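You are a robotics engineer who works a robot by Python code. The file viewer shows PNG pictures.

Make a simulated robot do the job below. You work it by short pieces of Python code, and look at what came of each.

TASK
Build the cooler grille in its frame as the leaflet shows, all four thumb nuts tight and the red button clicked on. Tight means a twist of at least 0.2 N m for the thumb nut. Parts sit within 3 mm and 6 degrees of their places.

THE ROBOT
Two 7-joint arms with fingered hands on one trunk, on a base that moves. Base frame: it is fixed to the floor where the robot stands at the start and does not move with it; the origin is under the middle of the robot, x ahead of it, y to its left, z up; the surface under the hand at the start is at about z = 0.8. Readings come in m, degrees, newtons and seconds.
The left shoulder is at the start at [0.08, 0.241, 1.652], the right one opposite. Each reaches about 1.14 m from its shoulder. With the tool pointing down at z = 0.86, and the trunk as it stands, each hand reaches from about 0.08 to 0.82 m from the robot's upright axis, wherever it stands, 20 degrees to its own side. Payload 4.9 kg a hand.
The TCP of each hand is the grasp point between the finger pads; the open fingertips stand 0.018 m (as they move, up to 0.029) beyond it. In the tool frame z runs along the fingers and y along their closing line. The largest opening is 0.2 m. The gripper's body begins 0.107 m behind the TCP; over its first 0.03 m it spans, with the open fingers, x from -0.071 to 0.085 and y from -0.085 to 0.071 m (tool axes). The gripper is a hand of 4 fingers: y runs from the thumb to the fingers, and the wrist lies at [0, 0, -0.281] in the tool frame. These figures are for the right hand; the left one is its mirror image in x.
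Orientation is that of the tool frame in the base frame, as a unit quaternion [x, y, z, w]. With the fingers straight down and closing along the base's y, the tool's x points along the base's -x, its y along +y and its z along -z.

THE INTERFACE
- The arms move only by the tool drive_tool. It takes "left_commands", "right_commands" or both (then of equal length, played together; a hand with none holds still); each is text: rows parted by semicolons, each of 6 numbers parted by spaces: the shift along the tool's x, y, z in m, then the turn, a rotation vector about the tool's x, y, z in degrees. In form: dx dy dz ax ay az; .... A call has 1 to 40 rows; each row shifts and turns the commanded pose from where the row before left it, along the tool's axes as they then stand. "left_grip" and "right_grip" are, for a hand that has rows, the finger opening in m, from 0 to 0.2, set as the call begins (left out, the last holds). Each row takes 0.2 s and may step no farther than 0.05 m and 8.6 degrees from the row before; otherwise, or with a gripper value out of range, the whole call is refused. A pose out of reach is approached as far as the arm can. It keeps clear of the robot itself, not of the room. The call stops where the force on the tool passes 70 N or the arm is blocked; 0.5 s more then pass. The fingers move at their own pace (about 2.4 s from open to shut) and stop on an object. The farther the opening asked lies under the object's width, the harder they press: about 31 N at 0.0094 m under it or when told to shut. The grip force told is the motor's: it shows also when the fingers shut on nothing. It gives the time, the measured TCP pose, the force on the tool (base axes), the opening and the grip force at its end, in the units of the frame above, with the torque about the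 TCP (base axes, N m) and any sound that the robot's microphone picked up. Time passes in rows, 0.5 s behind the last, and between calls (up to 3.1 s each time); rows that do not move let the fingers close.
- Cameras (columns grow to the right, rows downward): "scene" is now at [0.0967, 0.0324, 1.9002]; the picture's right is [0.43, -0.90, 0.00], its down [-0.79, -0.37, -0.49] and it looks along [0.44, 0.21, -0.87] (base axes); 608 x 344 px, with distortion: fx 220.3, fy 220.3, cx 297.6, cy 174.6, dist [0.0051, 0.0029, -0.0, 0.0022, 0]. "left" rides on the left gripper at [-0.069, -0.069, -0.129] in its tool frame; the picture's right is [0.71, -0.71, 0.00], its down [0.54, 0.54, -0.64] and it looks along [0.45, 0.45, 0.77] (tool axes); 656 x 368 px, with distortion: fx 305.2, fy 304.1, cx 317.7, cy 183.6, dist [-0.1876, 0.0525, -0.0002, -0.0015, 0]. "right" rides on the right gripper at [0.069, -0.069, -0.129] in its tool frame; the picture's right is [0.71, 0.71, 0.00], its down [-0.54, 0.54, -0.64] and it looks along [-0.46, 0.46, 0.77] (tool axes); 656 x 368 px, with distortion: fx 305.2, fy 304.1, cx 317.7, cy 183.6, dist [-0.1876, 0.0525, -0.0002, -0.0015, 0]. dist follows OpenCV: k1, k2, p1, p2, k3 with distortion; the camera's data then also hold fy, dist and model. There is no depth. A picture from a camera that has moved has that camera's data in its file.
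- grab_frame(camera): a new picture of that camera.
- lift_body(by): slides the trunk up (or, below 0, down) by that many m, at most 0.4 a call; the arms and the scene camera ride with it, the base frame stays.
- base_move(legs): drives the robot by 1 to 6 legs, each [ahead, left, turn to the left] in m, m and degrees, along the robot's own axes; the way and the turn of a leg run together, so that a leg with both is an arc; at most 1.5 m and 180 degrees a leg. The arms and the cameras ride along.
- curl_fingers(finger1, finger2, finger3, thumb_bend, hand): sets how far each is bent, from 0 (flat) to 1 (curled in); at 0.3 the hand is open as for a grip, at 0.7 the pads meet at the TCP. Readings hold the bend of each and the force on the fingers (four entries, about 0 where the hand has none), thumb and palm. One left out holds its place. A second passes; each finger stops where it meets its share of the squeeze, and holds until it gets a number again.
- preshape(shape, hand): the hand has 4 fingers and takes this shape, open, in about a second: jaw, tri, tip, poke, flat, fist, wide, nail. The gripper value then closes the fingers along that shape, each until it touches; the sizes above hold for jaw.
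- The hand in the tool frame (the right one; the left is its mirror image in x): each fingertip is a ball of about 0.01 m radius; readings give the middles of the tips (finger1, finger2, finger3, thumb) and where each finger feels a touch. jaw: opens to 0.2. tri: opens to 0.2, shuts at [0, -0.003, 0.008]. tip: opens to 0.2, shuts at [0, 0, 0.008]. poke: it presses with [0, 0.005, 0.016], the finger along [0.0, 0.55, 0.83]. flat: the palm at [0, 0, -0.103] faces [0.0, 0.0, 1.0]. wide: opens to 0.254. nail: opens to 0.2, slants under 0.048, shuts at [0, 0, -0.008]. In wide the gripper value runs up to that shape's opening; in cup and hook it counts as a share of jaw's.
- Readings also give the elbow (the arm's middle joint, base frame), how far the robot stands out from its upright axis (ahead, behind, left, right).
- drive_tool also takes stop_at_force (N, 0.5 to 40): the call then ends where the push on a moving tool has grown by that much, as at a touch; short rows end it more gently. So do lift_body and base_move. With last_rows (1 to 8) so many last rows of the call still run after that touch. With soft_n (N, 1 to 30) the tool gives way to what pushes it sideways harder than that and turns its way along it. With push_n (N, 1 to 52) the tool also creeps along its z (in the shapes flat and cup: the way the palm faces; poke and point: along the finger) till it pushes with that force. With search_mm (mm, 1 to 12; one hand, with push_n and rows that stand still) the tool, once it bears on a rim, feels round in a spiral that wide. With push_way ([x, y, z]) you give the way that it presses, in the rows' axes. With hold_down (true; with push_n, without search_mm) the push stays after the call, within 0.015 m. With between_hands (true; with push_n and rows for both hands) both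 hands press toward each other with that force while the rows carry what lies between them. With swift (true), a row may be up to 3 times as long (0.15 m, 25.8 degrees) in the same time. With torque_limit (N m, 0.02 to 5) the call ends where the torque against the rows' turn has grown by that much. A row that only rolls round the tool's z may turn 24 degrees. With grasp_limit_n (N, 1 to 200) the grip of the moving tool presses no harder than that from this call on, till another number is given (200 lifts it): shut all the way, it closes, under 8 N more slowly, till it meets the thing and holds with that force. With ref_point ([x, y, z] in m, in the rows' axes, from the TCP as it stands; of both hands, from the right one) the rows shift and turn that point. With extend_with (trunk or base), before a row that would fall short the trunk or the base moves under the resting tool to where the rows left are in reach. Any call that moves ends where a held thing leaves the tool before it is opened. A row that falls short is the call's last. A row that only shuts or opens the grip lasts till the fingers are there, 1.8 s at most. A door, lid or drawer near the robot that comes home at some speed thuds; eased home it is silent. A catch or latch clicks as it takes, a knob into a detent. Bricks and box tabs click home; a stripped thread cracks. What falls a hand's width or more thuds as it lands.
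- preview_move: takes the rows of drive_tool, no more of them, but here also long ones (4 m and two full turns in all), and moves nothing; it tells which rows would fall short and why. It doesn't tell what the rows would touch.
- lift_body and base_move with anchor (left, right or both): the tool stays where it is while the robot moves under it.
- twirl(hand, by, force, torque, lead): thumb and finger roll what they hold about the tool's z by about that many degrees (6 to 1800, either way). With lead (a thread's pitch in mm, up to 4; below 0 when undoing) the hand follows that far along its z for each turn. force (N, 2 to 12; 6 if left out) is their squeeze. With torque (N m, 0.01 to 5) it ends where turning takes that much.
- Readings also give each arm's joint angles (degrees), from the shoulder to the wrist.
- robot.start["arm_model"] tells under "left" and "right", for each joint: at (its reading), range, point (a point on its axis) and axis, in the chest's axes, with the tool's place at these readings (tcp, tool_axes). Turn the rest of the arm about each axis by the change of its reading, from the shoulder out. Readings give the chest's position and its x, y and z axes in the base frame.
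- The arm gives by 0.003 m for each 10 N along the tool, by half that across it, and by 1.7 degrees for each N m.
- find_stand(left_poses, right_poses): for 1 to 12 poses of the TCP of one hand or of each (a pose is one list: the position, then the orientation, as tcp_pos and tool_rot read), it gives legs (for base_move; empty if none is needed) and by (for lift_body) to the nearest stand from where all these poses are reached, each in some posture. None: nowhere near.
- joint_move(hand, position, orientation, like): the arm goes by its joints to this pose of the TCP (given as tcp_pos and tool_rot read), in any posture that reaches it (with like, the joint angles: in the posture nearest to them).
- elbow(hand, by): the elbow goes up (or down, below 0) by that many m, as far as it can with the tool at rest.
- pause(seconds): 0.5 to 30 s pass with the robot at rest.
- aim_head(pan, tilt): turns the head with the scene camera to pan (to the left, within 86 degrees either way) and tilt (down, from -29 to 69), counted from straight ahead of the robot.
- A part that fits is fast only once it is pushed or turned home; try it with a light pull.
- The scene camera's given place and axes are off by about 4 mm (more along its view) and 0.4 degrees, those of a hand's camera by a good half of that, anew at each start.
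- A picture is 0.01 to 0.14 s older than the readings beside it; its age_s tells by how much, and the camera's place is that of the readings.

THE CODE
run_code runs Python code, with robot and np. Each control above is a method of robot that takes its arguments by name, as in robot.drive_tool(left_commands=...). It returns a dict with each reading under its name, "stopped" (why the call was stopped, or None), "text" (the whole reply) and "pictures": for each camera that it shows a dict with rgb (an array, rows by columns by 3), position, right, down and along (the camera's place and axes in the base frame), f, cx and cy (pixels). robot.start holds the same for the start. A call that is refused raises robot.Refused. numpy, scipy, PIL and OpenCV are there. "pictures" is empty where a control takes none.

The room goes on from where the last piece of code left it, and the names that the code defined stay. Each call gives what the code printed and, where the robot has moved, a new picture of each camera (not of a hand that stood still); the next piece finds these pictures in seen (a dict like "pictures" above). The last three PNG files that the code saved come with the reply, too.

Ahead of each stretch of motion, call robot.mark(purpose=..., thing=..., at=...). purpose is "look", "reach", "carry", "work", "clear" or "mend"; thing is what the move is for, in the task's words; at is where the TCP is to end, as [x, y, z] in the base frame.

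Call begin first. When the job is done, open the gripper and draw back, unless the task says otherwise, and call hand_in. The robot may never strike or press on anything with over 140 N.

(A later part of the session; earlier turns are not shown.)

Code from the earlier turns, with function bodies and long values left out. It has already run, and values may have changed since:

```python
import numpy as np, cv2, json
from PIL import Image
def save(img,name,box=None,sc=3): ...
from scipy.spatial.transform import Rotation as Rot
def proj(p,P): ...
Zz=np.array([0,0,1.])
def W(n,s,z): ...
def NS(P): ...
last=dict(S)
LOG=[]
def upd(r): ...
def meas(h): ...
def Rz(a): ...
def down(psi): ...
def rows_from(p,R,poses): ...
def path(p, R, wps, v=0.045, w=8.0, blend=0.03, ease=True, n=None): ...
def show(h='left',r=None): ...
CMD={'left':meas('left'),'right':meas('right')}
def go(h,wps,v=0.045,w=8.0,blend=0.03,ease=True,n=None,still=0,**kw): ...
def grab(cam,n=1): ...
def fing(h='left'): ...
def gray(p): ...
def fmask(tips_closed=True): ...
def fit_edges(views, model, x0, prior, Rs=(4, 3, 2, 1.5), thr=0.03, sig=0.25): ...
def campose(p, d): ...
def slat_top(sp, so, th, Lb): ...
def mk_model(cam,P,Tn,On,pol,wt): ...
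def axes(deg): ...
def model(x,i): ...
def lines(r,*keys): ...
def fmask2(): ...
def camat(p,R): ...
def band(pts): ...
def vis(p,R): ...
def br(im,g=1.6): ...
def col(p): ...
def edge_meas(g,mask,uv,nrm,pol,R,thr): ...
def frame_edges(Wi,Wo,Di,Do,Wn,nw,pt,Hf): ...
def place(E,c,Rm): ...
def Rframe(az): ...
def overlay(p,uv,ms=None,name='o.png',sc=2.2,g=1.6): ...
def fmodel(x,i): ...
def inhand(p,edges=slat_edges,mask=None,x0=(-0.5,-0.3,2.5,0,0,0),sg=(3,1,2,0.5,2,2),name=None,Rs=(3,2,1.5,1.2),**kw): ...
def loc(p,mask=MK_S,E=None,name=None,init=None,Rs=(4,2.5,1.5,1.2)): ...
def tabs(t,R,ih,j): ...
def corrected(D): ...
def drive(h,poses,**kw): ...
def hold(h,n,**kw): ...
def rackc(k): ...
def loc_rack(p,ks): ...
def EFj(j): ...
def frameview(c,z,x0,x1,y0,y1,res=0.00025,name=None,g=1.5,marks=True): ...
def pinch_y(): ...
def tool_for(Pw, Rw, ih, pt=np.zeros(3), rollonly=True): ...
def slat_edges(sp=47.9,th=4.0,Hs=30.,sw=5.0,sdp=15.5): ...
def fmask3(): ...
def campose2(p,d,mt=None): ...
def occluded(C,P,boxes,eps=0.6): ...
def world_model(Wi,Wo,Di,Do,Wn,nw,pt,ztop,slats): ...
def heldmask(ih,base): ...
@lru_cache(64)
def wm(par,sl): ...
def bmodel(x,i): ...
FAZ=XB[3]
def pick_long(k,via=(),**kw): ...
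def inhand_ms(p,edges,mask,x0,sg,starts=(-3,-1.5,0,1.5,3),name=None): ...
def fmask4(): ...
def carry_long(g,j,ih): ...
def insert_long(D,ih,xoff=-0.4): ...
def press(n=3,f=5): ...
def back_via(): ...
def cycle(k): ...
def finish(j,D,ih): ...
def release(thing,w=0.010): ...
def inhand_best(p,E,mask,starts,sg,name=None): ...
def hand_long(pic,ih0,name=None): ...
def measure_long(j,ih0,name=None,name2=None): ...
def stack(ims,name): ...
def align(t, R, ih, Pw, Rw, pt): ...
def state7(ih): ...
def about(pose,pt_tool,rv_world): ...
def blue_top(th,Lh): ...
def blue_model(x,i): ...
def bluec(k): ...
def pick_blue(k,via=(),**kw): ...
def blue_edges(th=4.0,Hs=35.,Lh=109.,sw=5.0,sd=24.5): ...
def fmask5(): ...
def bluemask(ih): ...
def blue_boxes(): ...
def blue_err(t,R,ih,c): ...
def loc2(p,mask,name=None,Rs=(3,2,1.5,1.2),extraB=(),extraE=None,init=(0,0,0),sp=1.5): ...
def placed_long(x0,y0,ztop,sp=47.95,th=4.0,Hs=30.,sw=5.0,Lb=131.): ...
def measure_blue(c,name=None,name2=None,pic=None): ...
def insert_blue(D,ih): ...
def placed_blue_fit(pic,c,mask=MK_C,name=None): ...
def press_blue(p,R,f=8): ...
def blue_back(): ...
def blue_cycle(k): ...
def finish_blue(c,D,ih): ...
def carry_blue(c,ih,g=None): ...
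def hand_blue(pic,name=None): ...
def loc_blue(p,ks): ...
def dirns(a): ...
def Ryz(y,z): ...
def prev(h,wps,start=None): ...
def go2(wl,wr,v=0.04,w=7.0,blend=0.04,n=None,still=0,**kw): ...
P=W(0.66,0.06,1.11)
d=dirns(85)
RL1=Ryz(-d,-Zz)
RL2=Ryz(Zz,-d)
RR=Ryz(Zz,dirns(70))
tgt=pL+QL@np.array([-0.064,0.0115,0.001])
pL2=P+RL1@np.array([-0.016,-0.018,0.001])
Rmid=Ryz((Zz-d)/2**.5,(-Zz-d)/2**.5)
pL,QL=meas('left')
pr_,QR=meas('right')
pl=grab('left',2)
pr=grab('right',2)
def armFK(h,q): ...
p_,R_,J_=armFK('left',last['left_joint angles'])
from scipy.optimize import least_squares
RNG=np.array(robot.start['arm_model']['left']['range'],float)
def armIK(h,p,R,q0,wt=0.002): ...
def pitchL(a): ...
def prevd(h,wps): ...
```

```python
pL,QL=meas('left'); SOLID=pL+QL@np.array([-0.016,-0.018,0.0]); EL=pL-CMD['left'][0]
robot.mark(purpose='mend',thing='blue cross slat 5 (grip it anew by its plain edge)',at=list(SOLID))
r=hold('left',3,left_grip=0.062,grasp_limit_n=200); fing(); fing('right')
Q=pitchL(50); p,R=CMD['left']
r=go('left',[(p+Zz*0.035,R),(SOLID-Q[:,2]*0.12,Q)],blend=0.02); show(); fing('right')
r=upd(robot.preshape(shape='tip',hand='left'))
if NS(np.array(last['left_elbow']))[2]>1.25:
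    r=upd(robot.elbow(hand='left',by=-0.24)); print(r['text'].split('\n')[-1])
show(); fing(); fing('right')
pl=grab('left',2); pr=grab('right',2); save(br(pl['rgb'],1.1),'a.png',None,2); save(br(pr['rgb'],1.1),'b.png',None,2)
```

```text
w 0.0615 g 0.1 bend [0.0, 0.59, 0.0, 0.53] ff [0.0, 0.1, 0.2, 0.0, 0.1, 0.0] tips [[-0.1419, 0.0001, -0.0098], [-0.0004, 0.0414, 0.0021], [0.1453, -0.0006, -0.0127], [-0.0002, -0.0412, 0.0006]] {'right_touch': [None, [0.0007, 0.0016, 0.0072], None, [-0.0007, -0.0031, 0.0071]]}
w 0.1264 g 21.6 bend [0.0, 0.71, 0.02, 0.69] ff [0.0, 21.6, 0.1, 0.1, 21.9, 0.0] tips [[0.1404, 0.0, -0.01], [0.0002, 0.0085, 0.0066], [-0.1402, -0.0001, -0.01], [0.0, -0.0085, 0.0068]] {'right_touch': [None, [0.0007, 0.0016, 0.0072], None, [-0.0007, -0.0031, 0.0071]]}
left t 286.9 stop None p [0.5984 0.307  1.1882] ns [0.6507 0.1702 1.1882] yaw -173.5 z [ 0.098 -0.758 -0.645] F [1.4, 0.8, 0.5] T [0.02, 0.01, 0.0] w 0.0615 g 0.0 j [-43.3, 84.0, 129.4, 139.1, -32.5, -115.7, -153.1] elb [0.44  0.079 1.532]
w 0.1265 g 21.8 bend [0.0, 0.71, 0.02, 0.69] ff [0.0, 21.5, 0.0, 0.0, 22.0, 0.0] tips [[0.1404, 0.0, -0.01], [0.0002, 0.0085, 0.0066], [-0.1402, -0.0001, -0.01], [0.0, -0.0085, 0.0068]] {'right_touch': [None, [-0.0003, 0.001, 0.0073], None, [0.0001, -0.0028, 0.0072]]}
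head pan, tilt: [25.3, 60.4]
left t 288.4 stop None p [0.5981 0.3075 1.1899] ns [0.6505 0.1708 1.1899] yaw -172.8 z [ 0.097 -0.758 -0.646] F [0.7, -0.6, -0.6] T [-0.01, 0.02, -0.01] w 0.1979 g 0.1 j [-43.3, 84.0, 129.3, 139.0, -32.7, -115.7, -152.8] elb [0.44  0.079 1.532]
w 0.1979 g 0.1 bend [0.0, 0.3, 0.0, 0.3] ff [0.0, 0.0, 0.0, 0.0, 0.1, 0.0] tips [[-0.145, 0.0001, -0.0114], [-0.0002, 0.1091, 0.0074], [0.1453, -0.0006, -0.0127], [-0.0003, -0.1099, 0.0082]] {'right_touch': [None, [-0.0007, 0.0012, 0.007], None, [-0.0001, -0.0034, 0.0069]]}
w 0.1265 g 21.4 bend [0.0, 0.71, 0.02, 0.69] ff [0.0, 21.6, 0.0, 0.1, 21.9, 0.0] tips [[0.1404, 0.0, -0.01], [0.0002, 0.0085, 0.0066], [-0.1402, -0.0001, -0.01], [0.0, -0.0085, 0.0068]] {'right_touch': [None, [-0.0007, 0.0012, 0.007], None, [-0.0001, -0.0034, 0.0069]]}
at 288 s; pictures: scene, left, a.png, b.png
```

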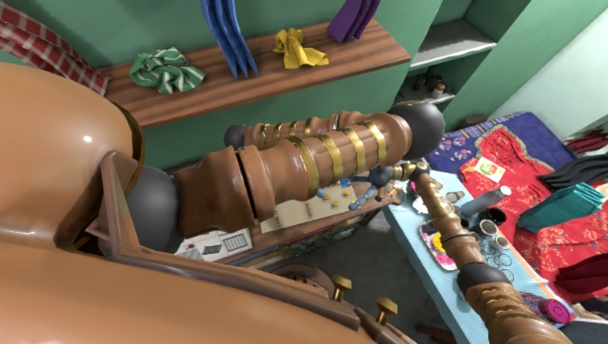

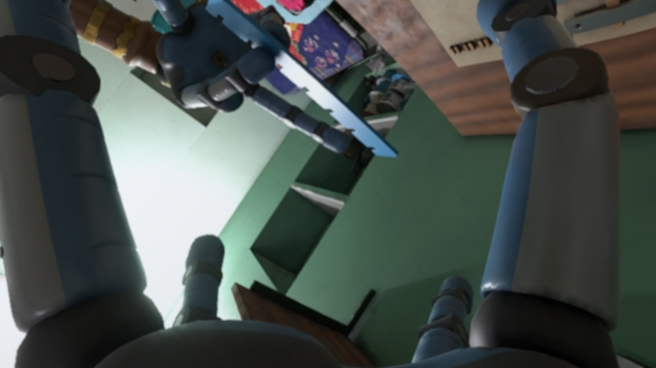

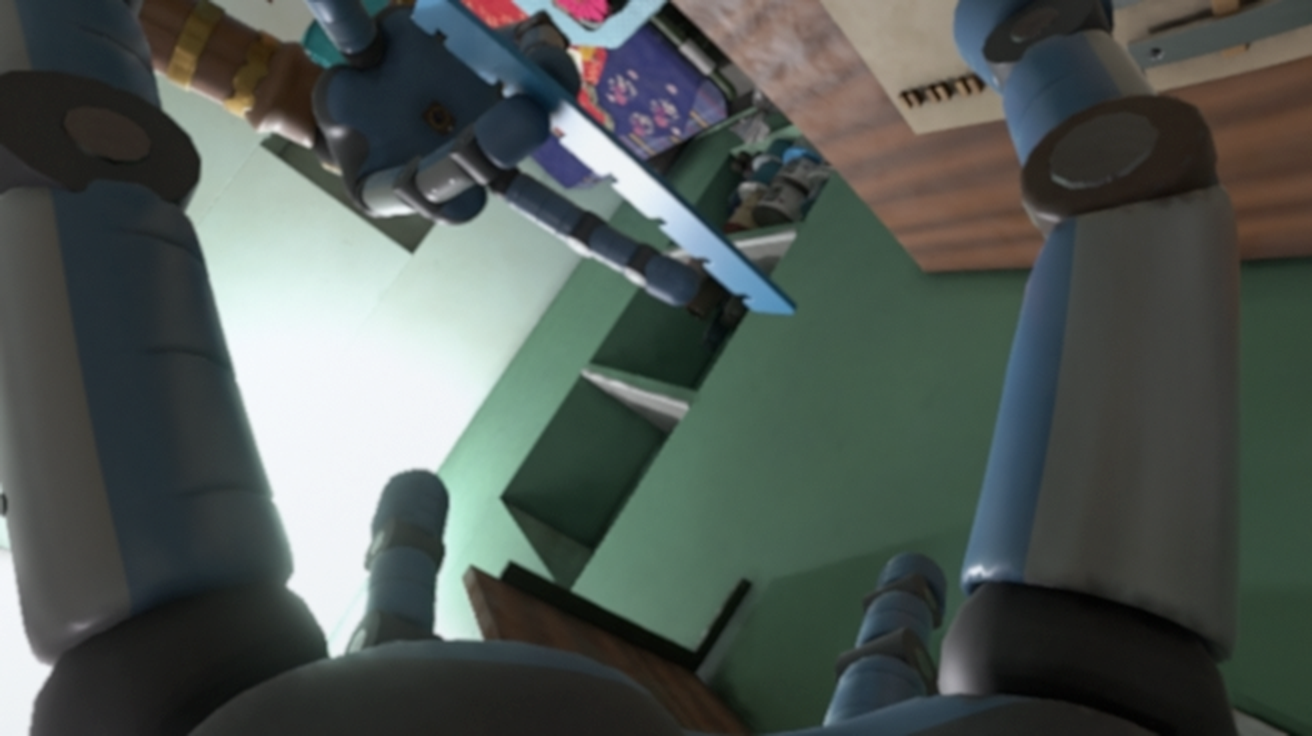

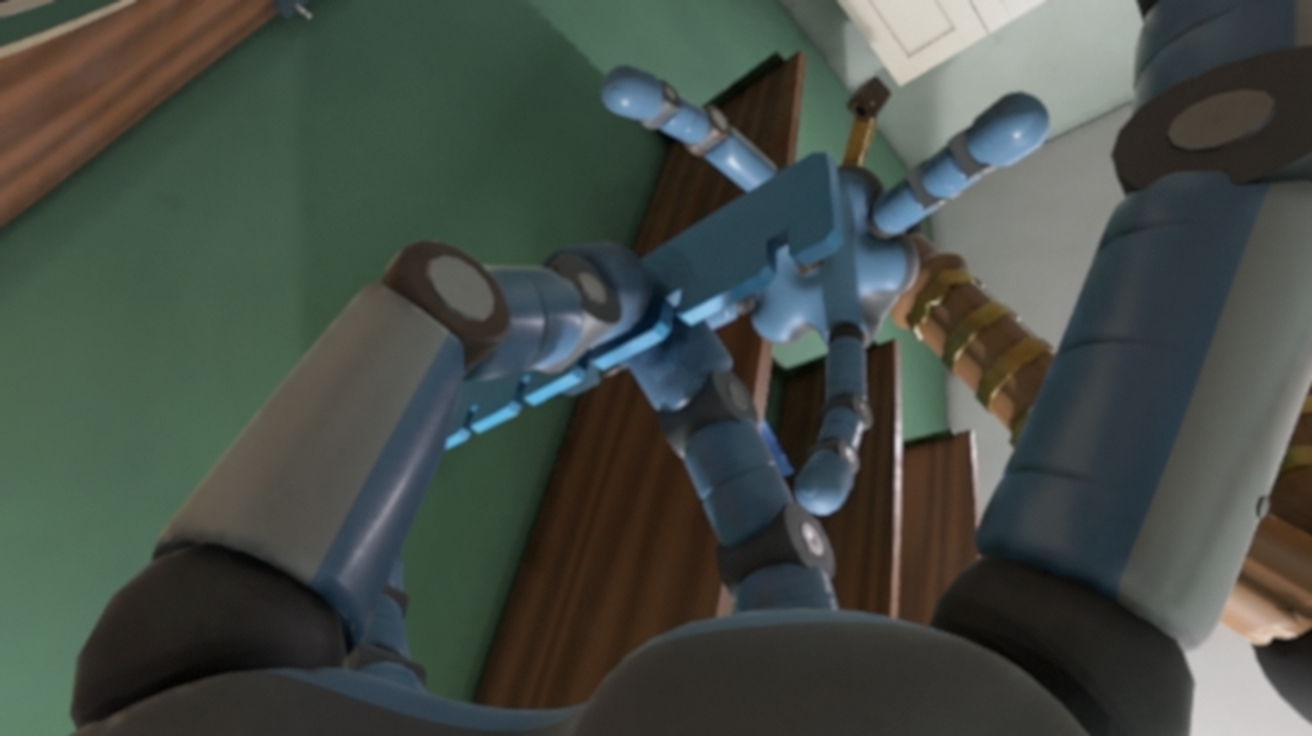

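```python
print(LOG[-1]['text'][:300])
RNGw=RNG+np.array([-25,25])
def swivel(h,p,R,q0,dirn=1,step=15,N=12):
    out=[]; q=np.array(q0,float)
    def ik(q,e=None):
        def f(x):
            a,B,J=armFK(h,x); return np.r_[(a-p)*1e3,Rot.from_matrix(B@R.T).as_rotvec(degrees=True)*3,(x-q)*0.002,(J[3]-e)*10 if e is not None else []]
        s=least_squares(f,q); return s.x,armFK(h,s.x)[2]
    q,J=ik(q)
    for k in range(N):
        out.append((q.copy(),NS(J[3])))
        u=J[5]-J[1]; u/=np.linalg.norm(u); e=J[1]+Rot.from_rotvec(u*dirn*step,degrees=True).apply(J[3]-J[1])
        q,J=ik(q,e)
    return out
q0=last['left_joint angles']
for nm,(p,R) in {'now':CMD['left'],'p50 so.05':(SOLID-pitchL(50)[:,2]*0.05,pitchL(50)),'p70':(SOLID-pitchL(70)[:,2]*0.08,pitchL(70)),'p90':(SOLID-pitchL(90)[:,2]*0.06,pitchL(90))}.items():
    for dirn in (1,-1):
        o=swivel('left',p,R,q0,dirn,N=9)
        if o[2][1][2]<o[0][1][2]:
            print(nm,dirn)
            for q,e in o: print('  ',q.round(0),e.round(2),'OK' if ((q>=RNG[:,0])&(q<=RNG[:,1])).all() else 'x')
```

```text
time_s: 288.4
left_tcp_pos: [0.5981, 0.3075, 1.1899]
left_tool_rot: [0.905, 0.057, 0.027, 0.42]
left_ft_force: [0.7, -0.6, -0.6]
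left_torque: [-0.01, 0.02, -0.01]
left_width: 0.1979
left_grip_force: 0.1
left_shape: tip
left_bend: [0.0, 0.3, 0.0, 0.3]
left_finger forces: [0.0, 0.0, 0.0, 0.0, 0.1, 0.0
now 1
   [ -43.   84.  129.  138.  -33. -116. -152.] [0.44 0.08 1.53] x
   [ -51.   73.  125.  138.  -21. -122. -138.] [0.38 0.1  1.45] x
   [ -59.   62.  121.  138.   -8. -126. -121.] [0.34 0.14 1.37] x
   [ -67.   50.  119.  138.    7. -126. -103.] [0.3 0.2 1.3] x
   [ -76.   38.  119.  138.   20. -122.  -86.] [0.29 0.28 1.24] x
   [ -90.   27.  124.  138.   32. -116.  -72.] [0.29 0.37 1.2 ] x
   [-115.   17.  141.  138.   41. -108.  -59.] [0.31 0.46 1.17] x
   [-167.   12.  186.  138.   47.  -98.  -49.] [0.35 0.55 1.16] x
   [-214.   18.  224.  138.   52.  -87.  -40.] [0.4  0.64 1.17] x
p50 so.05 1
   [ -46.   85.  134.  131.  -28. -106. -150.] [0.42 0.07 1.54] OK
   [ -54.   75.  129.  131.  -18. -111. -136.] [0.36 0.09 1.46] OK
   [ -63.   65.  124.  131.   -7. -114. -121.] [0.31 0.13 1.39] OK
   [ -71.   53.  121.  131.    4. -115. -106.] [0.27 0.19 1.32] OK
   [ -80.   42.  120.  131.   16. -112.  -91.] [0.26 0.27 1.26] OK
   [ -92.   31.  123.  131.   26. -107.  -77.] [0.27 0.35 1.21] OK
   [-110.   20.  132.  131.   34. -100.  -64.] [0.29 0.44 1.18] x
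   [-149.   13.  162.  131.   40.  -92.  -53.] [0.33 0.52 1.16] x
   [-205.   14.  210.  131.   45.  -83.  -43.] [0.39 0.6  1.16] x
p70 1
   [ -32.   76.  142.  125.  -22. -128. -160.] [0.51 0.11 1.46] x
   [ -42.   67.  138.  125.   -4. -131. -143.] [0.44 0.12 1.4 ] x
   [ -53.   59.  135.  125.   13. -130. -125.] [0.37 0.15 1.35] x
   [ -64.   49.  133.  125.   29. -125. -109.] [0.32 0.21 1.29] x
   [ -76.   40.  135.  125.   42. -117.  -96.] [0.28 0.28 1.24] x
   [ -92.   31.  140.  125.   52. -107.  -86.] [0.26 0.36 1.21] OK
   [-115.   24.  152.  125.   60.  -96.  -78.] [0.26 0.45 1.18] x
   [-148.   20.  175.  125.   66.  -84.  -72.] [0.28 0.54 1.17] x
   [-183.   22.  200.  125.   71.  -71.  -67.] [0.32 0.63 1.18] x
p90 1
   [ -25.   68.  150.  108.  -17. -138. -164.] [0.55 0.15 1.4 ] x
   [ -35.   62.  145.  108.    6. -139. -145.] [0.48 0.15 1.36] x
   [ -46.   55.  141.  108.   27. -136. -128.] [0.41 0.17 1.32] x
   [ -58.   47.  139.  108.   44. -128. -114.] [0.35 0.21 1.28] x
   [ -71.   40.  139.  108.   58. -119. -105.] [0.31 0.27 1.24] x
   [ -86.   32.  142.  108.   68. -107.  -99.] [0.28 0.34 1.21] OK
   [-106.   26.  151.  108.   77.  -95.  -95.] [0.26 0.42 1.19] x
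   [-133.   21.  166.  108.   86.  -83.  -93.] [0.27 0.51 1.17] x
   [-166.   21.  187.  108.   94.  -71.  -93.] [0.3  0.59 1.17] x
at 288 s; pictures: none, as the robot has not moved
```

```python
qa=np.array(last['left_joint angles'])
for a,so,q0 in ((90,0.10,[28,-17,-9,104,88,-69,-93]),(70,0.12,[14,-14,-4,122,50,-75,-59]),(50,0.12,[9,-9,-5,125,34,-87,-47])):
    Q=pitchL(a); qb,e,J=armIK('left',SOLID-Q[:,2]*so,Q,q0); print(a,qb.round(0),round(e,1))
    for u in np.linspace(0,1,7):
        p_,R_,J_=armFK('left',qa+(qb-qa)*u); print('   tcp',NS(p_).round(2),'wrist',NS(J_[5]).round(2),'elb',NS(J_[3]).round(2))
exL=RL1[:,0]
for a in (30,40,50):
    rv=Rot.from_matrix(pitchL(90-a)@pitchL(90).T).as_rotvec(degrees=True)
    pr2,RR2=about(CMD['right'],CMD['right'][1].T@(SOLID-CMD['right'][0]),rv)
    print(a,NS(pr2-RR2[:,2]*0.281).round(3),prevd('right',[(pr2,RR2)]),armIK('right',pr2,RR2,last['right_joint angles'])[0].round(0))
    Q=pitchL(90-a); Rf_=down(FAZ-180)
    print(prevd('left',[(SOLID-Q[:,2]*0.06,Q),(SOLID,Q),(SOLID-Q[:,2]*0.04,Q),(W(0.75,0.25,1.0),RL1),(W(0.89,0.40,0.92),Rf_),(W(0.92,0.58,0.89),Rf_)]))
```

```text
90 [ 31. -21.   2. 108.  91. -82. -93.] 0.0
   tcp [0.65 0.17 1.19] wrist [0.67 0.39 1.37] elb [0.44 0.08 1.53]
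   tcp [0.9  0.3  1.25] wrist [0.77 0.47 1.43] elb [0.53 0.13 1.41]
   tcp [1.02 0.37 1.35] wrist [0.82 0.53 1.48] elb [0.58 0.23 1.31]
   tcp [1.04 0.35 1.37] wrist [0.86 0.53 1.48] elb [0.58 0.35 1.23]
   tcp [0.98 0.29 1.29] wrist [0.86 0.52 1.4 ] elb [0.52 0.46 1.18]
   tcp [0.84 0.23 1.17] wrist [0.81 0.5  1.26] elb [0.41 0.53 1.16]
   tcp [0.65 0.18 1.11] wrist [0.68 0.46 1.11] elb [0.28 0.55 1.17]
70 [ 21. -21.   8. 127.  70. -84. -71.] 0.0
   tcp [0.65 0.17 1.19] wrist [0.67 0.39 1.37] elb [0.44 0.08 1.53]
   tcp [0.87 0.32 1.24] wrist [0.75 0.48 1.43] elb [0.52 0.13 1.41]
   tcp [0.99 0.4  1.34] wrist [0.79 0.53 1.49] elb [0.57 0.22 1.31]
   tcp [1.02 0.39 1.39] wrist [0.8  0.53 1.51] elb [0.56 0.34 1.23]
   tcp [0.97 0.32 1.34] wrist [0.8  0.51 1.47] elb [0.51 0.45 1.18]
   tcp [0.84 0.25 1.22] wrist [0.77 0.48 1.37] elb [0.41 0.53 1.16]
   tcp [0.65 0.19 1.15] wrist [0.68 0.45 1.25] elb [0.29 0.58 1.17]
50 [ 15. -12.   3. 138.  47. -98. -49.] 0.0
   tcp [0.65 0.17 1.19] wrist [0.67 0.39 1.37] elb [0.44 0.08 1.53]
   tcp [0.85 0.31 1.25] wrist [0.74 0.47 1.44] elb [0.51 0.12 1.43]
   tcp [0.96 0.39 1.35] wrist [0.77 0.51 1.52] elb [0.56 0.2  1.33]
   tcp [0.99 0.38 1.41] wrist [0.77 0.5  1.55] elb [0.57 0.3  1.25]
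   tcp [0.95 0.31 1.38] wrist [0.77 0.46 1.53] elb [0.54 0.4  1.2 ]
   tcp [0.84 0.23 1.28] wrist [0.74 0.42 1.46] elb [0.46 0.49 1.16]
   tcp [0.65 0.17 1.19] wrist [0.67 0.39 1.37] elb [0.35 0.55 1.16]
30 [ 0.5   -0.17   0.961] (6, 'every row is in reach') [   9.   34.  -61.   25.  151. -110. -116.]
(22, 'every row is in reach')
40 [ 0.502 -0.14   0.918] (7, 'right hand would fall short: row 6 (row 6: joint 5, 6 at its end (1 is at the shoulder); short by 0.004 m and 5.0 degrees; the last pose is in reach with the trunk moved by -0.15 m; with extend_with the robot looks for a place from which the rows are in reach)') [   2.   35.  -63.   16.  164. -115. -116.]
(21, 'every row is in reach')
50 [ 0.506 -0.103  0.881] (8, 'right hand would fall short: row 6, 7 (row 6: joint 5, 6 at its end (1 is at the shoulder); short by 0.004 m and 7.0 degrees; the last pose is in reach with the trunk moved by -0.15 m; with extend_with the robot looks for a place from which the rows are in reach)') [  -0.   30.  -53.   17.  164. -115. -111.]
(20, 'every row is in reach')
at 288 s; pictures: scene
```

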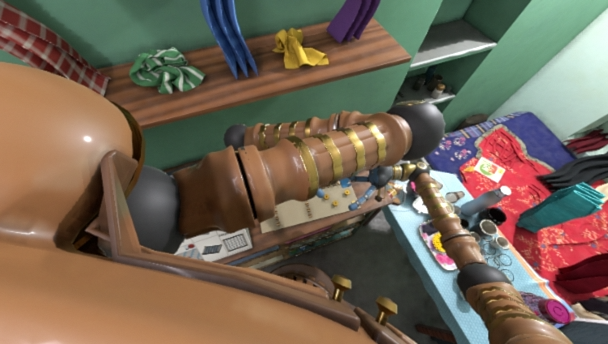

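```python
for a in (0,15,25):
    rv=Rot.from_matrix(pitchL(90-a)@pitchL(90).T).as_rotvec(degrees=True)
    pr2,RR2=about(CMD['right'],CMD['right'][1].T@(SOLID-CMD['right'][0]),rv)
    if a: print(a,prevd('right',[(pr2,RR2)]),armIK('right',pr2,RR2,last['right_joint angles'])[0].round(0))
    Q=pitchL(90-a)
    print(a,prevd('left',[(SOLID-Q[:,2]*0.04,Q),(SOLID,Q)]))
    print('   ',[ (q[[0,2,5,6]].round(0).tolist()) for q,e in swivel('left',SOLID-Q[:,2]*0.03,Q,last['left_joint angles'],1,N=7)])
```

```text
0 (8, 'left hand would fall short: row 3, 4, 5, 6 (row 3: joint 3, 6, 7 at its end (1 is at the shoulder); short by 0.01 m and 5.0 degrees; another posture of the arm reaches the last pose; with extend_with the robot looks for a place from which the rows are in reach)')
    [[-26.0, 151.0, -134.0, -163.0], [-37.0, 146.0, -136.0, -146.0], [-48.0, 141.0, -132.0, -129.0], [-59.0, 139.0, -125.0, -116.0], [-71.0, 138.0, -116.0, -106.0], [-85.0, 139.0, -105.0, -100.0], [-103.0, 145.0, -94.0, -96.0]]
15 (4, 'every row is in reach') [  27.   33.  -71.   49.  137.  -96. -110.]
15 (6, 'left hand would fall short: row 3, 4 (row 3: joint 3, 6, 7 at its end (1 is at the shoulder); short by 0.009 m and 3.0 degrees; another posture of the arm reaches the last pose; with extend_with the robot looks for a place from which the rows are in reach)')
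    [[-32.0, 146.0, -125.0, -160.0], [-43.0, 141.0, -127.0, -144.0], [-53.0, 137.0, -126.0, -128.0], [-64.0, 135.0, -120.0, -113.0], [-75.0, 134.0, -112.0, -101.0], [-90.0, 137.0, -103.0, -92.0], [-109.0, 145.0, -92.0, -84.0]]
25 (5, 'every row is in reach') [  17.   33.  -65.   35.  146. -104. -114.]
25 (5, 'every row is in reach')
    [[-37.0, 142.0, -117.0, -157.0], [-47.0, 137.0, -120.0, -141.0], [-57.0, 133.0, -120.0, -126.0], [-67.0, 130.0, -117.0, -111.0], [-78.0, 130.0, -111.0, -97.0], [-91.0, 132.0, -102.0, -86.0], [-110.0, 141.0, -93.0, -77.0]]
at 288 s; pictures: scene
```

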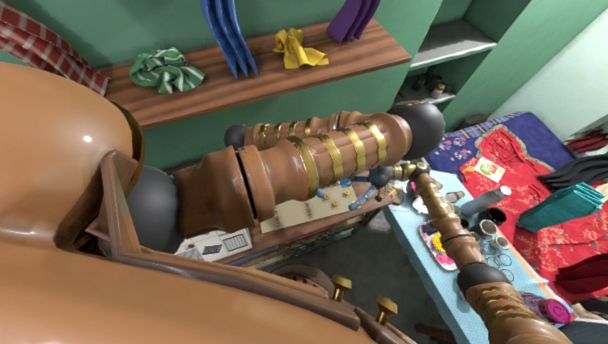

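```python
pl=grab('left',4); pr=grab('right',4)
def slat_pts():
    # outline in own axes: x along, y thickness, z from the plain edge to the slots
    o=[(-109,2),(-107,0),(107,0),(109,2),(109,35.6)]
    for j in range(3,-4,-1): o+=[(j*32+2.5,35.6),(j*32+2.5,25.5),(j*32-2.5,25.5),(j*32-2.5,35.6)]
    o+=[(-109,35.6),(-109,2)]
    return np.array(o,float)
def draw_slat(p,O,Q,name,box=None,sc=3,g=1.2):
    im=cv2.resize(br(p['rgb'],g).astype(np.uint8),None,fx=sc,fy=sc,interpolation=cv2.INTER_CUBIC); o=slat_pts()
    for y,c in ((-2,(255,255,0)),(2,(255,0,255))):
        for a,b in zip(o[:-1],o[1:]):
            L=np.linspace(a,b,12); uv=(proj(p,O+np.c_[L[:,0],np.full(12,y),L[:,1]]@Q.T*1e-3)+.5)*sc
            cv2.polylines(im,[uv.round().astype(np.int32)],False,c,1)
    if box: im=im[box[1]*sc:box[3]*sc,box[0]*sc:box[2]*sc]
    Image.fromarray(im).save(name)
QS=np.c_[QL[:,0],-QL[:,2],QL[:,1]]
draw_slat(pl,SOLID,QS,'a.png',(180,0,440,180),5); draw_slat(pr,SOLID,QS,'b.png',(190,50,450,250),5)
```

```text
at 288 s; pictures: a.png, b.png
```

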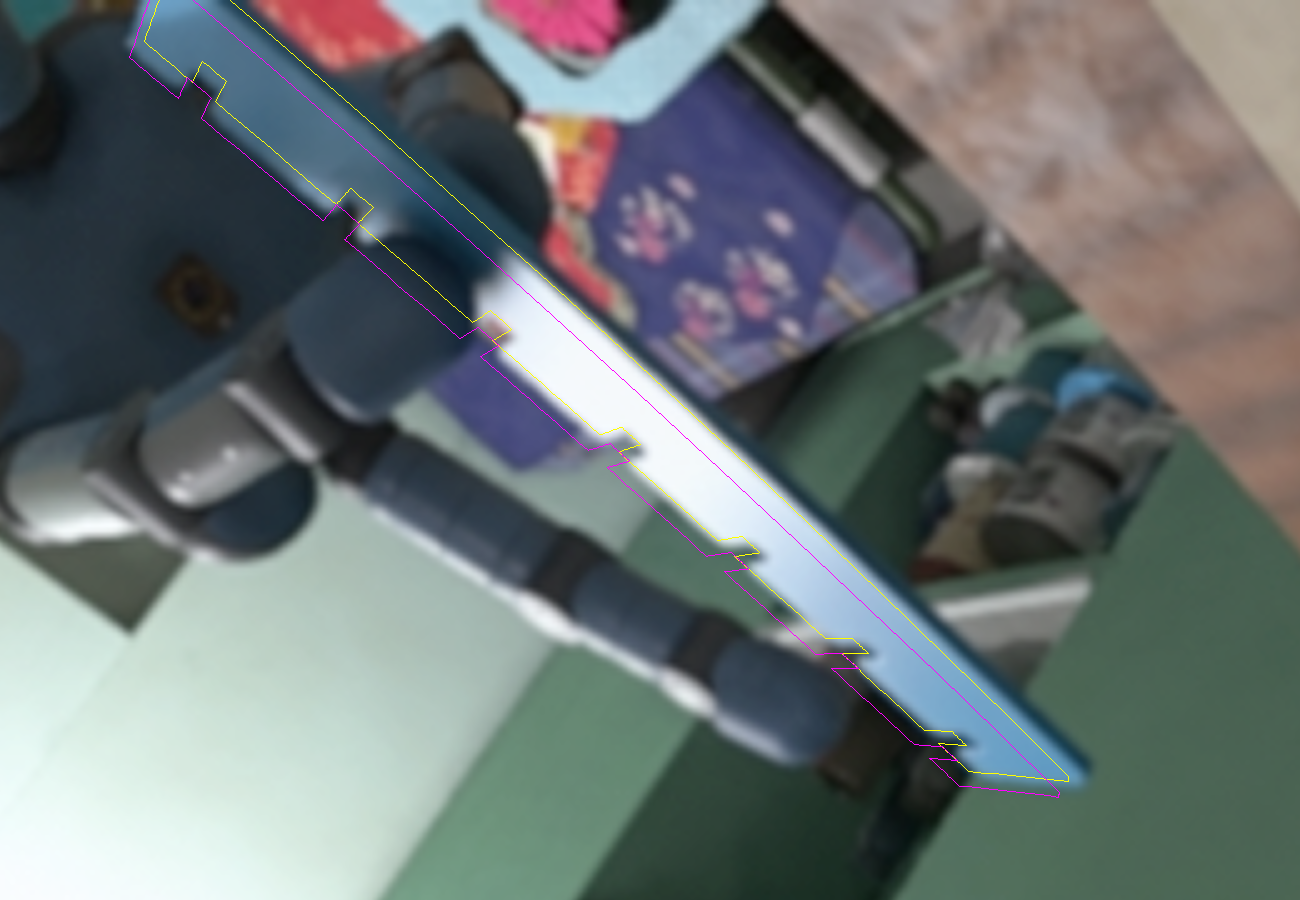

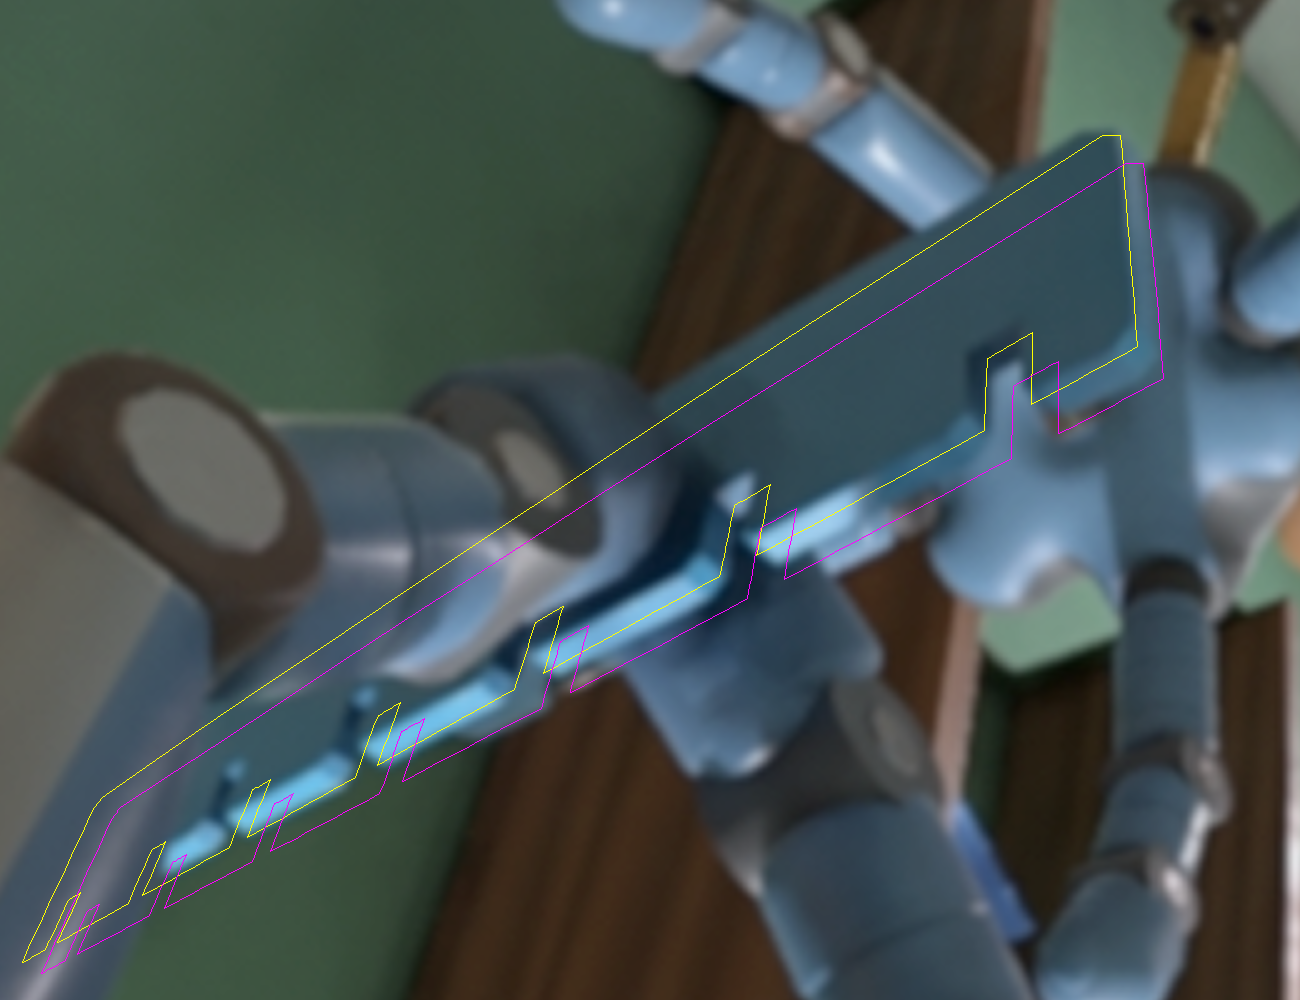

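```python
S1=SOLID-Zz*0.0035; Q1=Rot.from_rotvec(d*1.5,degrees=True).as_matrix()@QS
print((Q1[:,0]).round(3))
pr_,QR=meas('right'); SR=QR.T@(S1-pr_); QSR=QR.T@Q1; ER=pr_-CMD['right'][0]
def cand(Pn,a,yw):
    Qn=Rz(yw)@Rot.from_rotvec(Rot.from_matrix(pitchL(90-a)@pitchL(90).T).as_rotvec()).as_matrix()@Q1
    RRn=Qn@QSR.T; return (Pn-RRn@SR,RRn),Qn
for Pn,a,yw in ((S1,30,0),(W(0.62,0.04,1.11),30,0),(W(0.60,0.05,1.09),30,0),(W(0.62,0.06,1.08),30,0),(W(0.62,0.02,1.12),30,0),(W(0.62,0.05,1.12),30,-8)):
    (pr2,RR2),Qn=cand(Pn,a,yw)
    print(NS(Pn).round(2),a,yw,armIK('right',pr2,RR2,last['right_joint angles'])[0].round(0),prevd('right',[(pr2,RR2)])[1][:30],prevd('left',[(Pn-Qn[:,2]*0.04,Qn),(Pn,Qn)])[1][:30])
    print('   ',[ (q[[2,5,6]].round(0).tolist()) for q,e in swivel('left',Pn-Qn[:,2]*0.03,Qn,last['left_joint angles'],1,N=5)])
```

```text
[ 0.991  0.128 -0.03 ]
[0.64 0.08 1.11] 30 0 [   6.   36.  -60.   21.  151. -112. -117.] every row is in reach every row is in reach
    [[141.0, -112.0, -153.0], [135.0, -116.0, -139.0], [131.0, -117.0, -123.0], [128.0, -115.0, -108.0], [127.0, -110.0, -94.0]]
[0.62 0.04 1.11] 30 0 [  10.   39.  -76.   18.  164. -115. -119.] every row is in reach every row is in reach
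    [[143.0, -107.0, -152.0], [136.0, -110.0, -138.0], [132.0, -111.0, -123.0], [128.0, -110.0, -109.0], [126.0, -105.0, -95.0]]
[0.6  0.05 1.09] 30 0 [  12.   37.  -79.   19.  164. -115. -121.] right hand would fall short: r every row is in reach
    [[146.0, -107.0, -154.0], [140.0, -110.0, -140.0], [136.0, -111.0, -125.0], [132.0, -109.0, -111.0], [131.0, -104.0, -98.0]]
[0.62 0.06 1.08] 30 0 [   6.   38.  -75.   13.  164. -115. -122.] right hand would fall short: r every row is in reach
    [[145.0, -108.0, -154.0], [139.0, -111.0, -140.0], [134.0, -112.0, -125.0], [131.0, -110.0, -111.0], [130.0, -105.0, -98.0]]
[0.62 0.02 1.12] 30 0 [  12.   40.  -76.   19.  164. -115. -117.] right hand would fall short: r every row is in reach
    [[142.0, -104.0, -150.0], [135.0, -108.0, -136.0], [130.0, -109.0, -122.0], [126.0, -108.0, -108.0], [124.0, -104.0, -94.0]]
[0.62 0.05 1.12] 30 -8 [  29.   27.  -67.   45.  146. -101. -111.] every row is in reach every row is in reach
    [[137.0, -112.0, -153.0], [131.0, -117.0, -139.0], [126.0, -119.0, -124.0], [123.0, -118.0, -108.0], [121.0, -114.0, -94.0]]
at 288 s; pictures: scene
```

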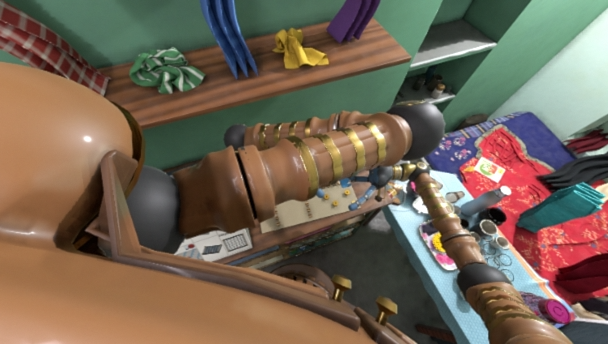

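```python
Pn=W(0.63,0.05,1.12); (pr2,RR2),Qn=cand(Pn,30,-3)
print(prevd('right',[(pr2-ER,RR2)]),prevd('left',[(Pn-Qn[:,2]*0.04,Qn),(Pn+Qn[:,2]*0.003,Qn)]))
robot.mark(purpose='mend',thing='blue cross slat 5 (grip it anew by its plain edge)',at=list(Pn))
EL=meas('left')[0]-CMD['left'][0]
r=go2([(Pn-Qn[:,2]*0.033-EL,Qn)],[(pr2-ER,RR2)],n=13,left_grip=0.016)
show(); fing(); show('right'); fing('right')
pl=grab('left',4); pr_,QR=meas('right'); S2=pr_+QR@SR; Q2=QR@QSR
pL,QL2=meas('left'); print('pred in left',(QL2.T@(S2-pL)*1e3).round(1),Rot.from_matrix(QL2.T@Q2).as_rotvec(degrees=True).round(1))
draw_slat(pl,S2,Q2,'a.png',(100,0,480,280),3.5 and 4)
```

```text
(6, 'every row is in reach') (5, 'every row is in reach')
left t 292.1 stop None p [0.601  0.2122 1.1359] ns [0.6327 0.0771 1.1359] yaw -172.4 z [ 0.059 -0.861 -0.505] F [0.5, -0.3, 0.2] T [-0.02, 0.02, -0.03] w 0.0157 g 0.1 j [-43.0, 83.8, 139.2, 125.6, -23.9, -110.7, -152.3] elb [0.435 0.08  1.529]
w 0.0157 g 0.1 bend [0.0, 0.68, 0.0, 0.67] ff [0.0, 0.0, 0.1, 0.1, 0.1, 0.0] tips [[-0.1454, -0.0001, -0.0136], [-0.0002, 0.0167, 0.0078], [0.1449, 0.0003, -0.013], [-0.0001, -0.0175, 0.0086]] {'right_touch': [None, [-0.0002, 0.0011, 0.0066], None, [0.0001, -0.0033, 0.0076]]}
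right t 292.1 stop None p [0.5589 0.1541 1.1066] ns [0.579  0.0295 1.1066] yaw -175.0 z [0.191 0.854 0.484] F [-0.7, 0.3, -0.3] T [-0.01, 0.03, -0.03] w 0.1265 g 21.5 j [19.4, 31.6, -64.3, 34.9, 149.0, -106.6, -112.2] elb [ 0.197 -0.025  1.235]
w 0.1265 g 21.5 bend [0.0, 0.71, 0.02, 0.69] ff [0.1, 21.7, 0.1, 0.0, 21.9, 0.0] tips [[0.1404, 0.0, -0.01], [0.0002, 0.0085, 0.0066], [-0.1402, -0.0001, -0.01], [0.0, -0.0085, 0.0068]] {'right_touch': [None, [-0.0002, 0.0011, 0.0066], None, [0.0001, -0.0033, 0.0076]]}
pred in left [ 1.3  0.5 30.9] [-0.2  0.4 -0.1]
at 292 s; pictures: scene, right, left, a.png
```

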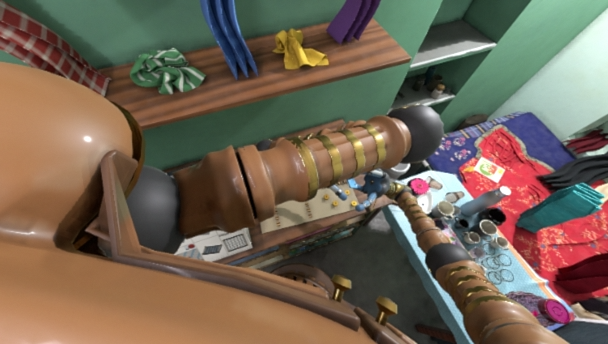

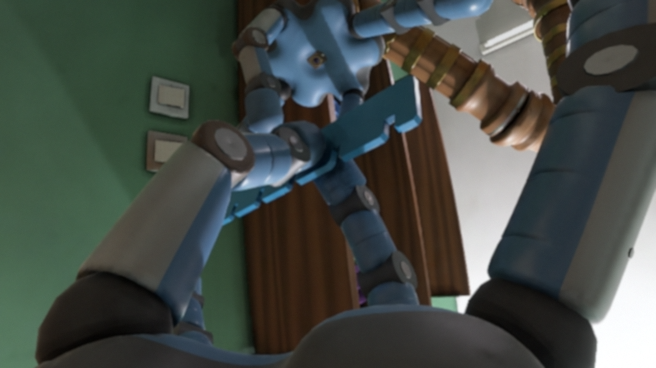

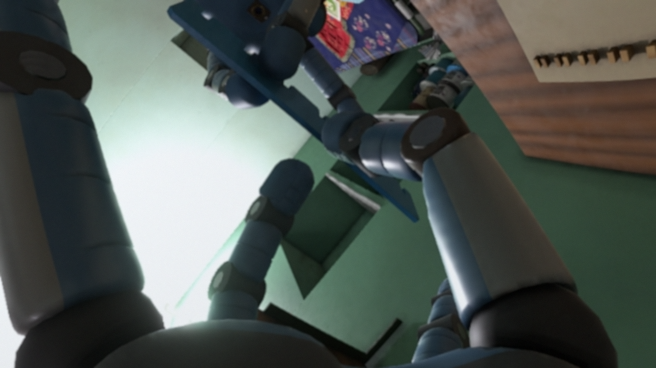

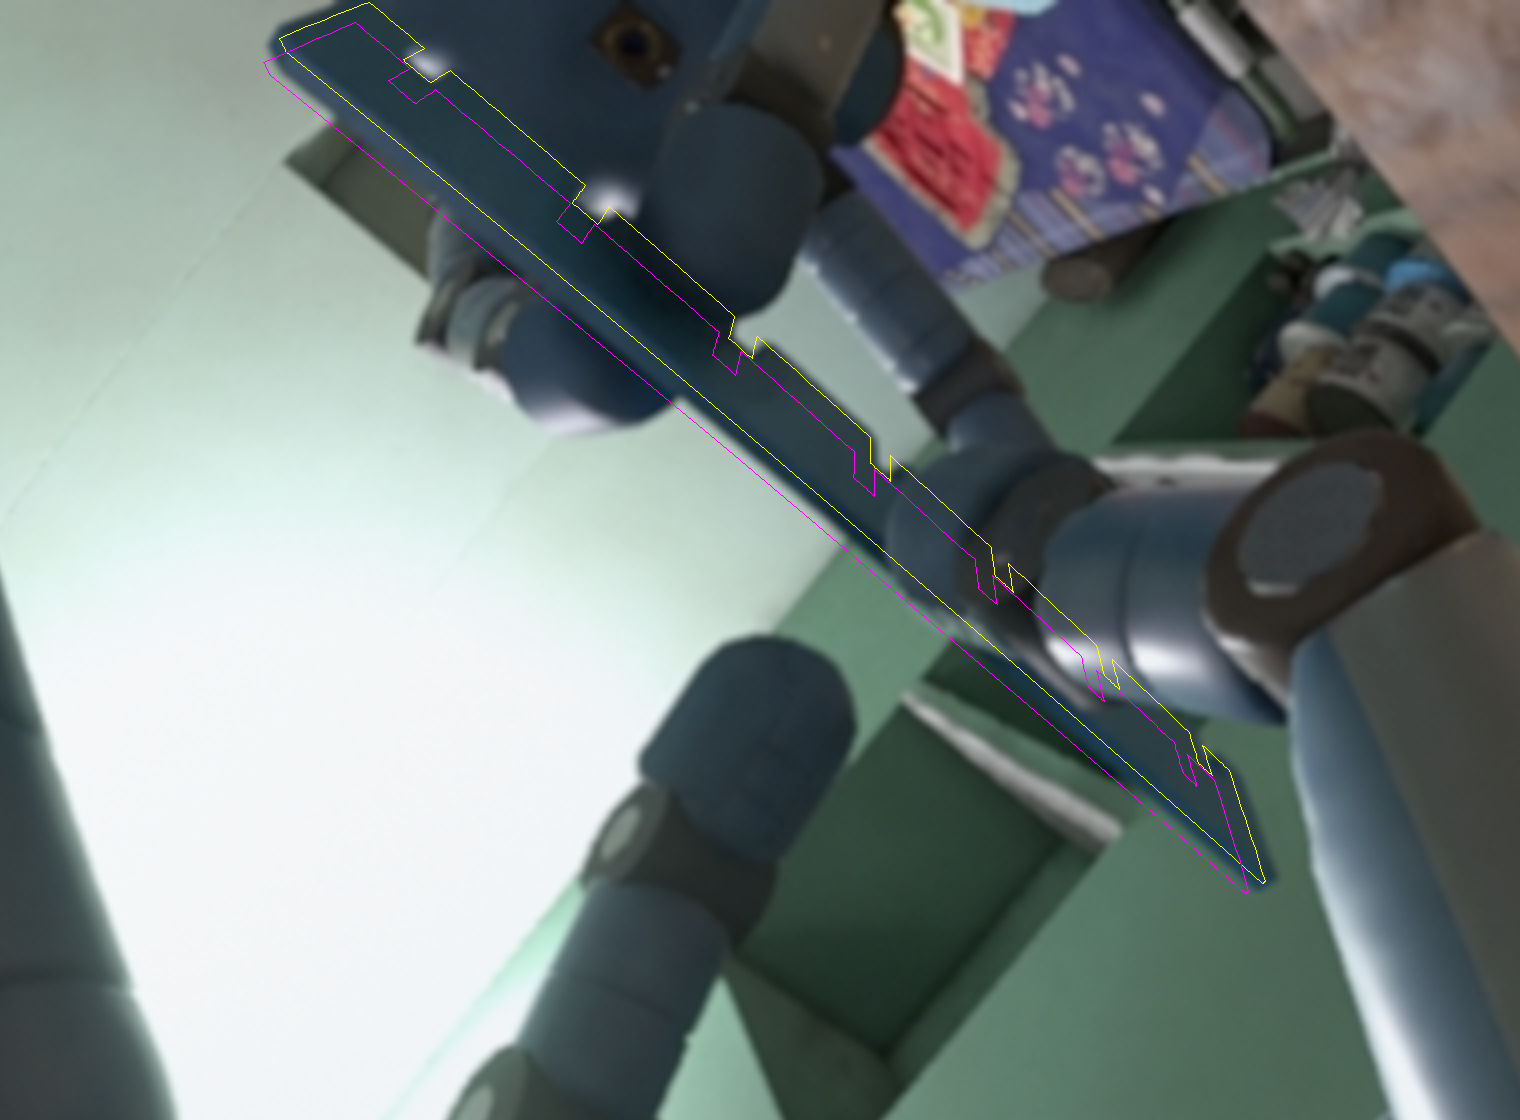

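```python
p,R=CMD['left']
r=go('left',[(p+R@np.array([0.0028,0.0002,0.030]),R)],v=0.008,stop_at_force=3); show(); fing()
assert not r['stopped']
r=hold('left',4,left_grip=0.0); show(); fing()
r=upd(robot.curl_fingers(finger1=0,finger3=0,hand='left')); fing(); show('right'); fing('right')
pl=grab('left',4); ih,sc,st=hand_blue(pl,'a.png'); print(ih.round(2),sc,st)
```

```text
left t 293.8 stop None p [0.6053 0.1879 1.1206] ns [0.6316 0.0524 1.1206] yaw -172.4 z [ 0.059 -0.861 -0.505] F [-0.1, -0.4, 0.7] T [0.01, 0.02, -0.03] w 0.0156 g 0.0 j [-46.2, 82.0, 138.7, 122.0, -20.0, -107.7, -147.9] elb [0.416 0.085 1.515]
w 0.0156 g 0.0 bend [0.0, 0.67, 0.0, 0.67] ff [0.0, 0.1, 0.1, 0.0, 0.0, 0.0] tips [[-0.1454, -0.0001, -0.0136], [-0.0002, 0.0167, 0.0078], [0.1467, 0.0009, -0.0129], [-0.0001, -0.0175, 0.0086]] {'right_touch': [None, [0.0004, 0.0008, 0.0071], None, [0.0001, -0.0034, 0.0073]]}
left t 295.5 stop None p [0.6051 0.1877 1.1207] ns [0.6314 0.0523 1.1207] yaw -172.4 z [ 0.059 -0.861 -0.505] F [-0.4, -0.2, -0.6] T [0.03, 0.03, -0.01] w 0.0001 g 30.6 j [-46.2, 82.1, 138.7, 122.0, -20.0, -107.7, -147.9] elb [0.41  0.084 1.517]
w 0.0001 g 30.6 bend [0.19, 0.7, 0.19, 0.71] ff [0.0, 29.0, 0.0, 0.0, 29.4, 0.1] tips [[-0.1264, 0.0005, 0.0008], [0.0002, 0.0084, 0.0077], [0.1251, 0.0004, 0.002], [-0.0002, -0.008, 0.0072]] {'left_touch': [None, [0.0002, 0.0017, 0.0079], None, [-0.0003, -0.0026, 0.0077]], 'right_touch': [None, [0.0006, 0.0007, 0.0068], None, [0.0002, -0.0031, 0.0066]]}
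w 0.1266 g 29.0 bend [0.0, 0.7, 0.06, 0.71] ff [0.1, 29.1, 0.0, 0.1, 29.4, 0.0] tips [[-0.14, -0.0003, -0.0101], [0.0002, 0.0084, 0.0077], [0.1387, 0.0012, -0.0094], [-0.0002, -0.008, 0.0072]] {'left_touch': [None, [-0.0002, 0.0016, 0.0079], None, [0.0006, -0.002, 0.007]], 'right_touch': [None, [0.0005, 0.0016, 0.0067], None, [-0.0001, -0.0035, 0.0074]]}
right t 296.5 stop None p [0.5591 0.1542 1.1068] ns [0.5792 0.0295 1.1068] yaw -175.0 z [0.191 0.853 0.486] F [-0.1, 0.6, -0.1] T [-0.01, 0.01, 0.01] w 0.1265 g 21.3 j [18.2, 31.0, -60.5, 34.4, 146.4, -107.3, -111.7] elb [ 0.196 -0.025  1.232]
w 0.1265 g 21.3 bend [0.0, 0.71, 0.02, 0.69] ff [0.0, 21.6, 0.0, 0.0, 21.6, 0.0] tips [[0.1404, 0.0, -0.01], [0.0002, 0.0085, 0.0066], [-0.1402, -0.0001, -0.01], [0.0, -0.0085, 0.0068]] {'left_touch': [None, [-0.0002, 0.0016, 0.0079], None, [0.0006, -0.002, 0.007]], 'right_touch': [None, [0.0005, 0.0016, 0.0067], None, [-0.0001, -0.0035, 0.0074]]}
[-0.99 -1.13 -0.46 -1.21  0.34  0.43] 58.2 [(58, 0.14)]
at 297 s; pictures: scene, left, a.png
```

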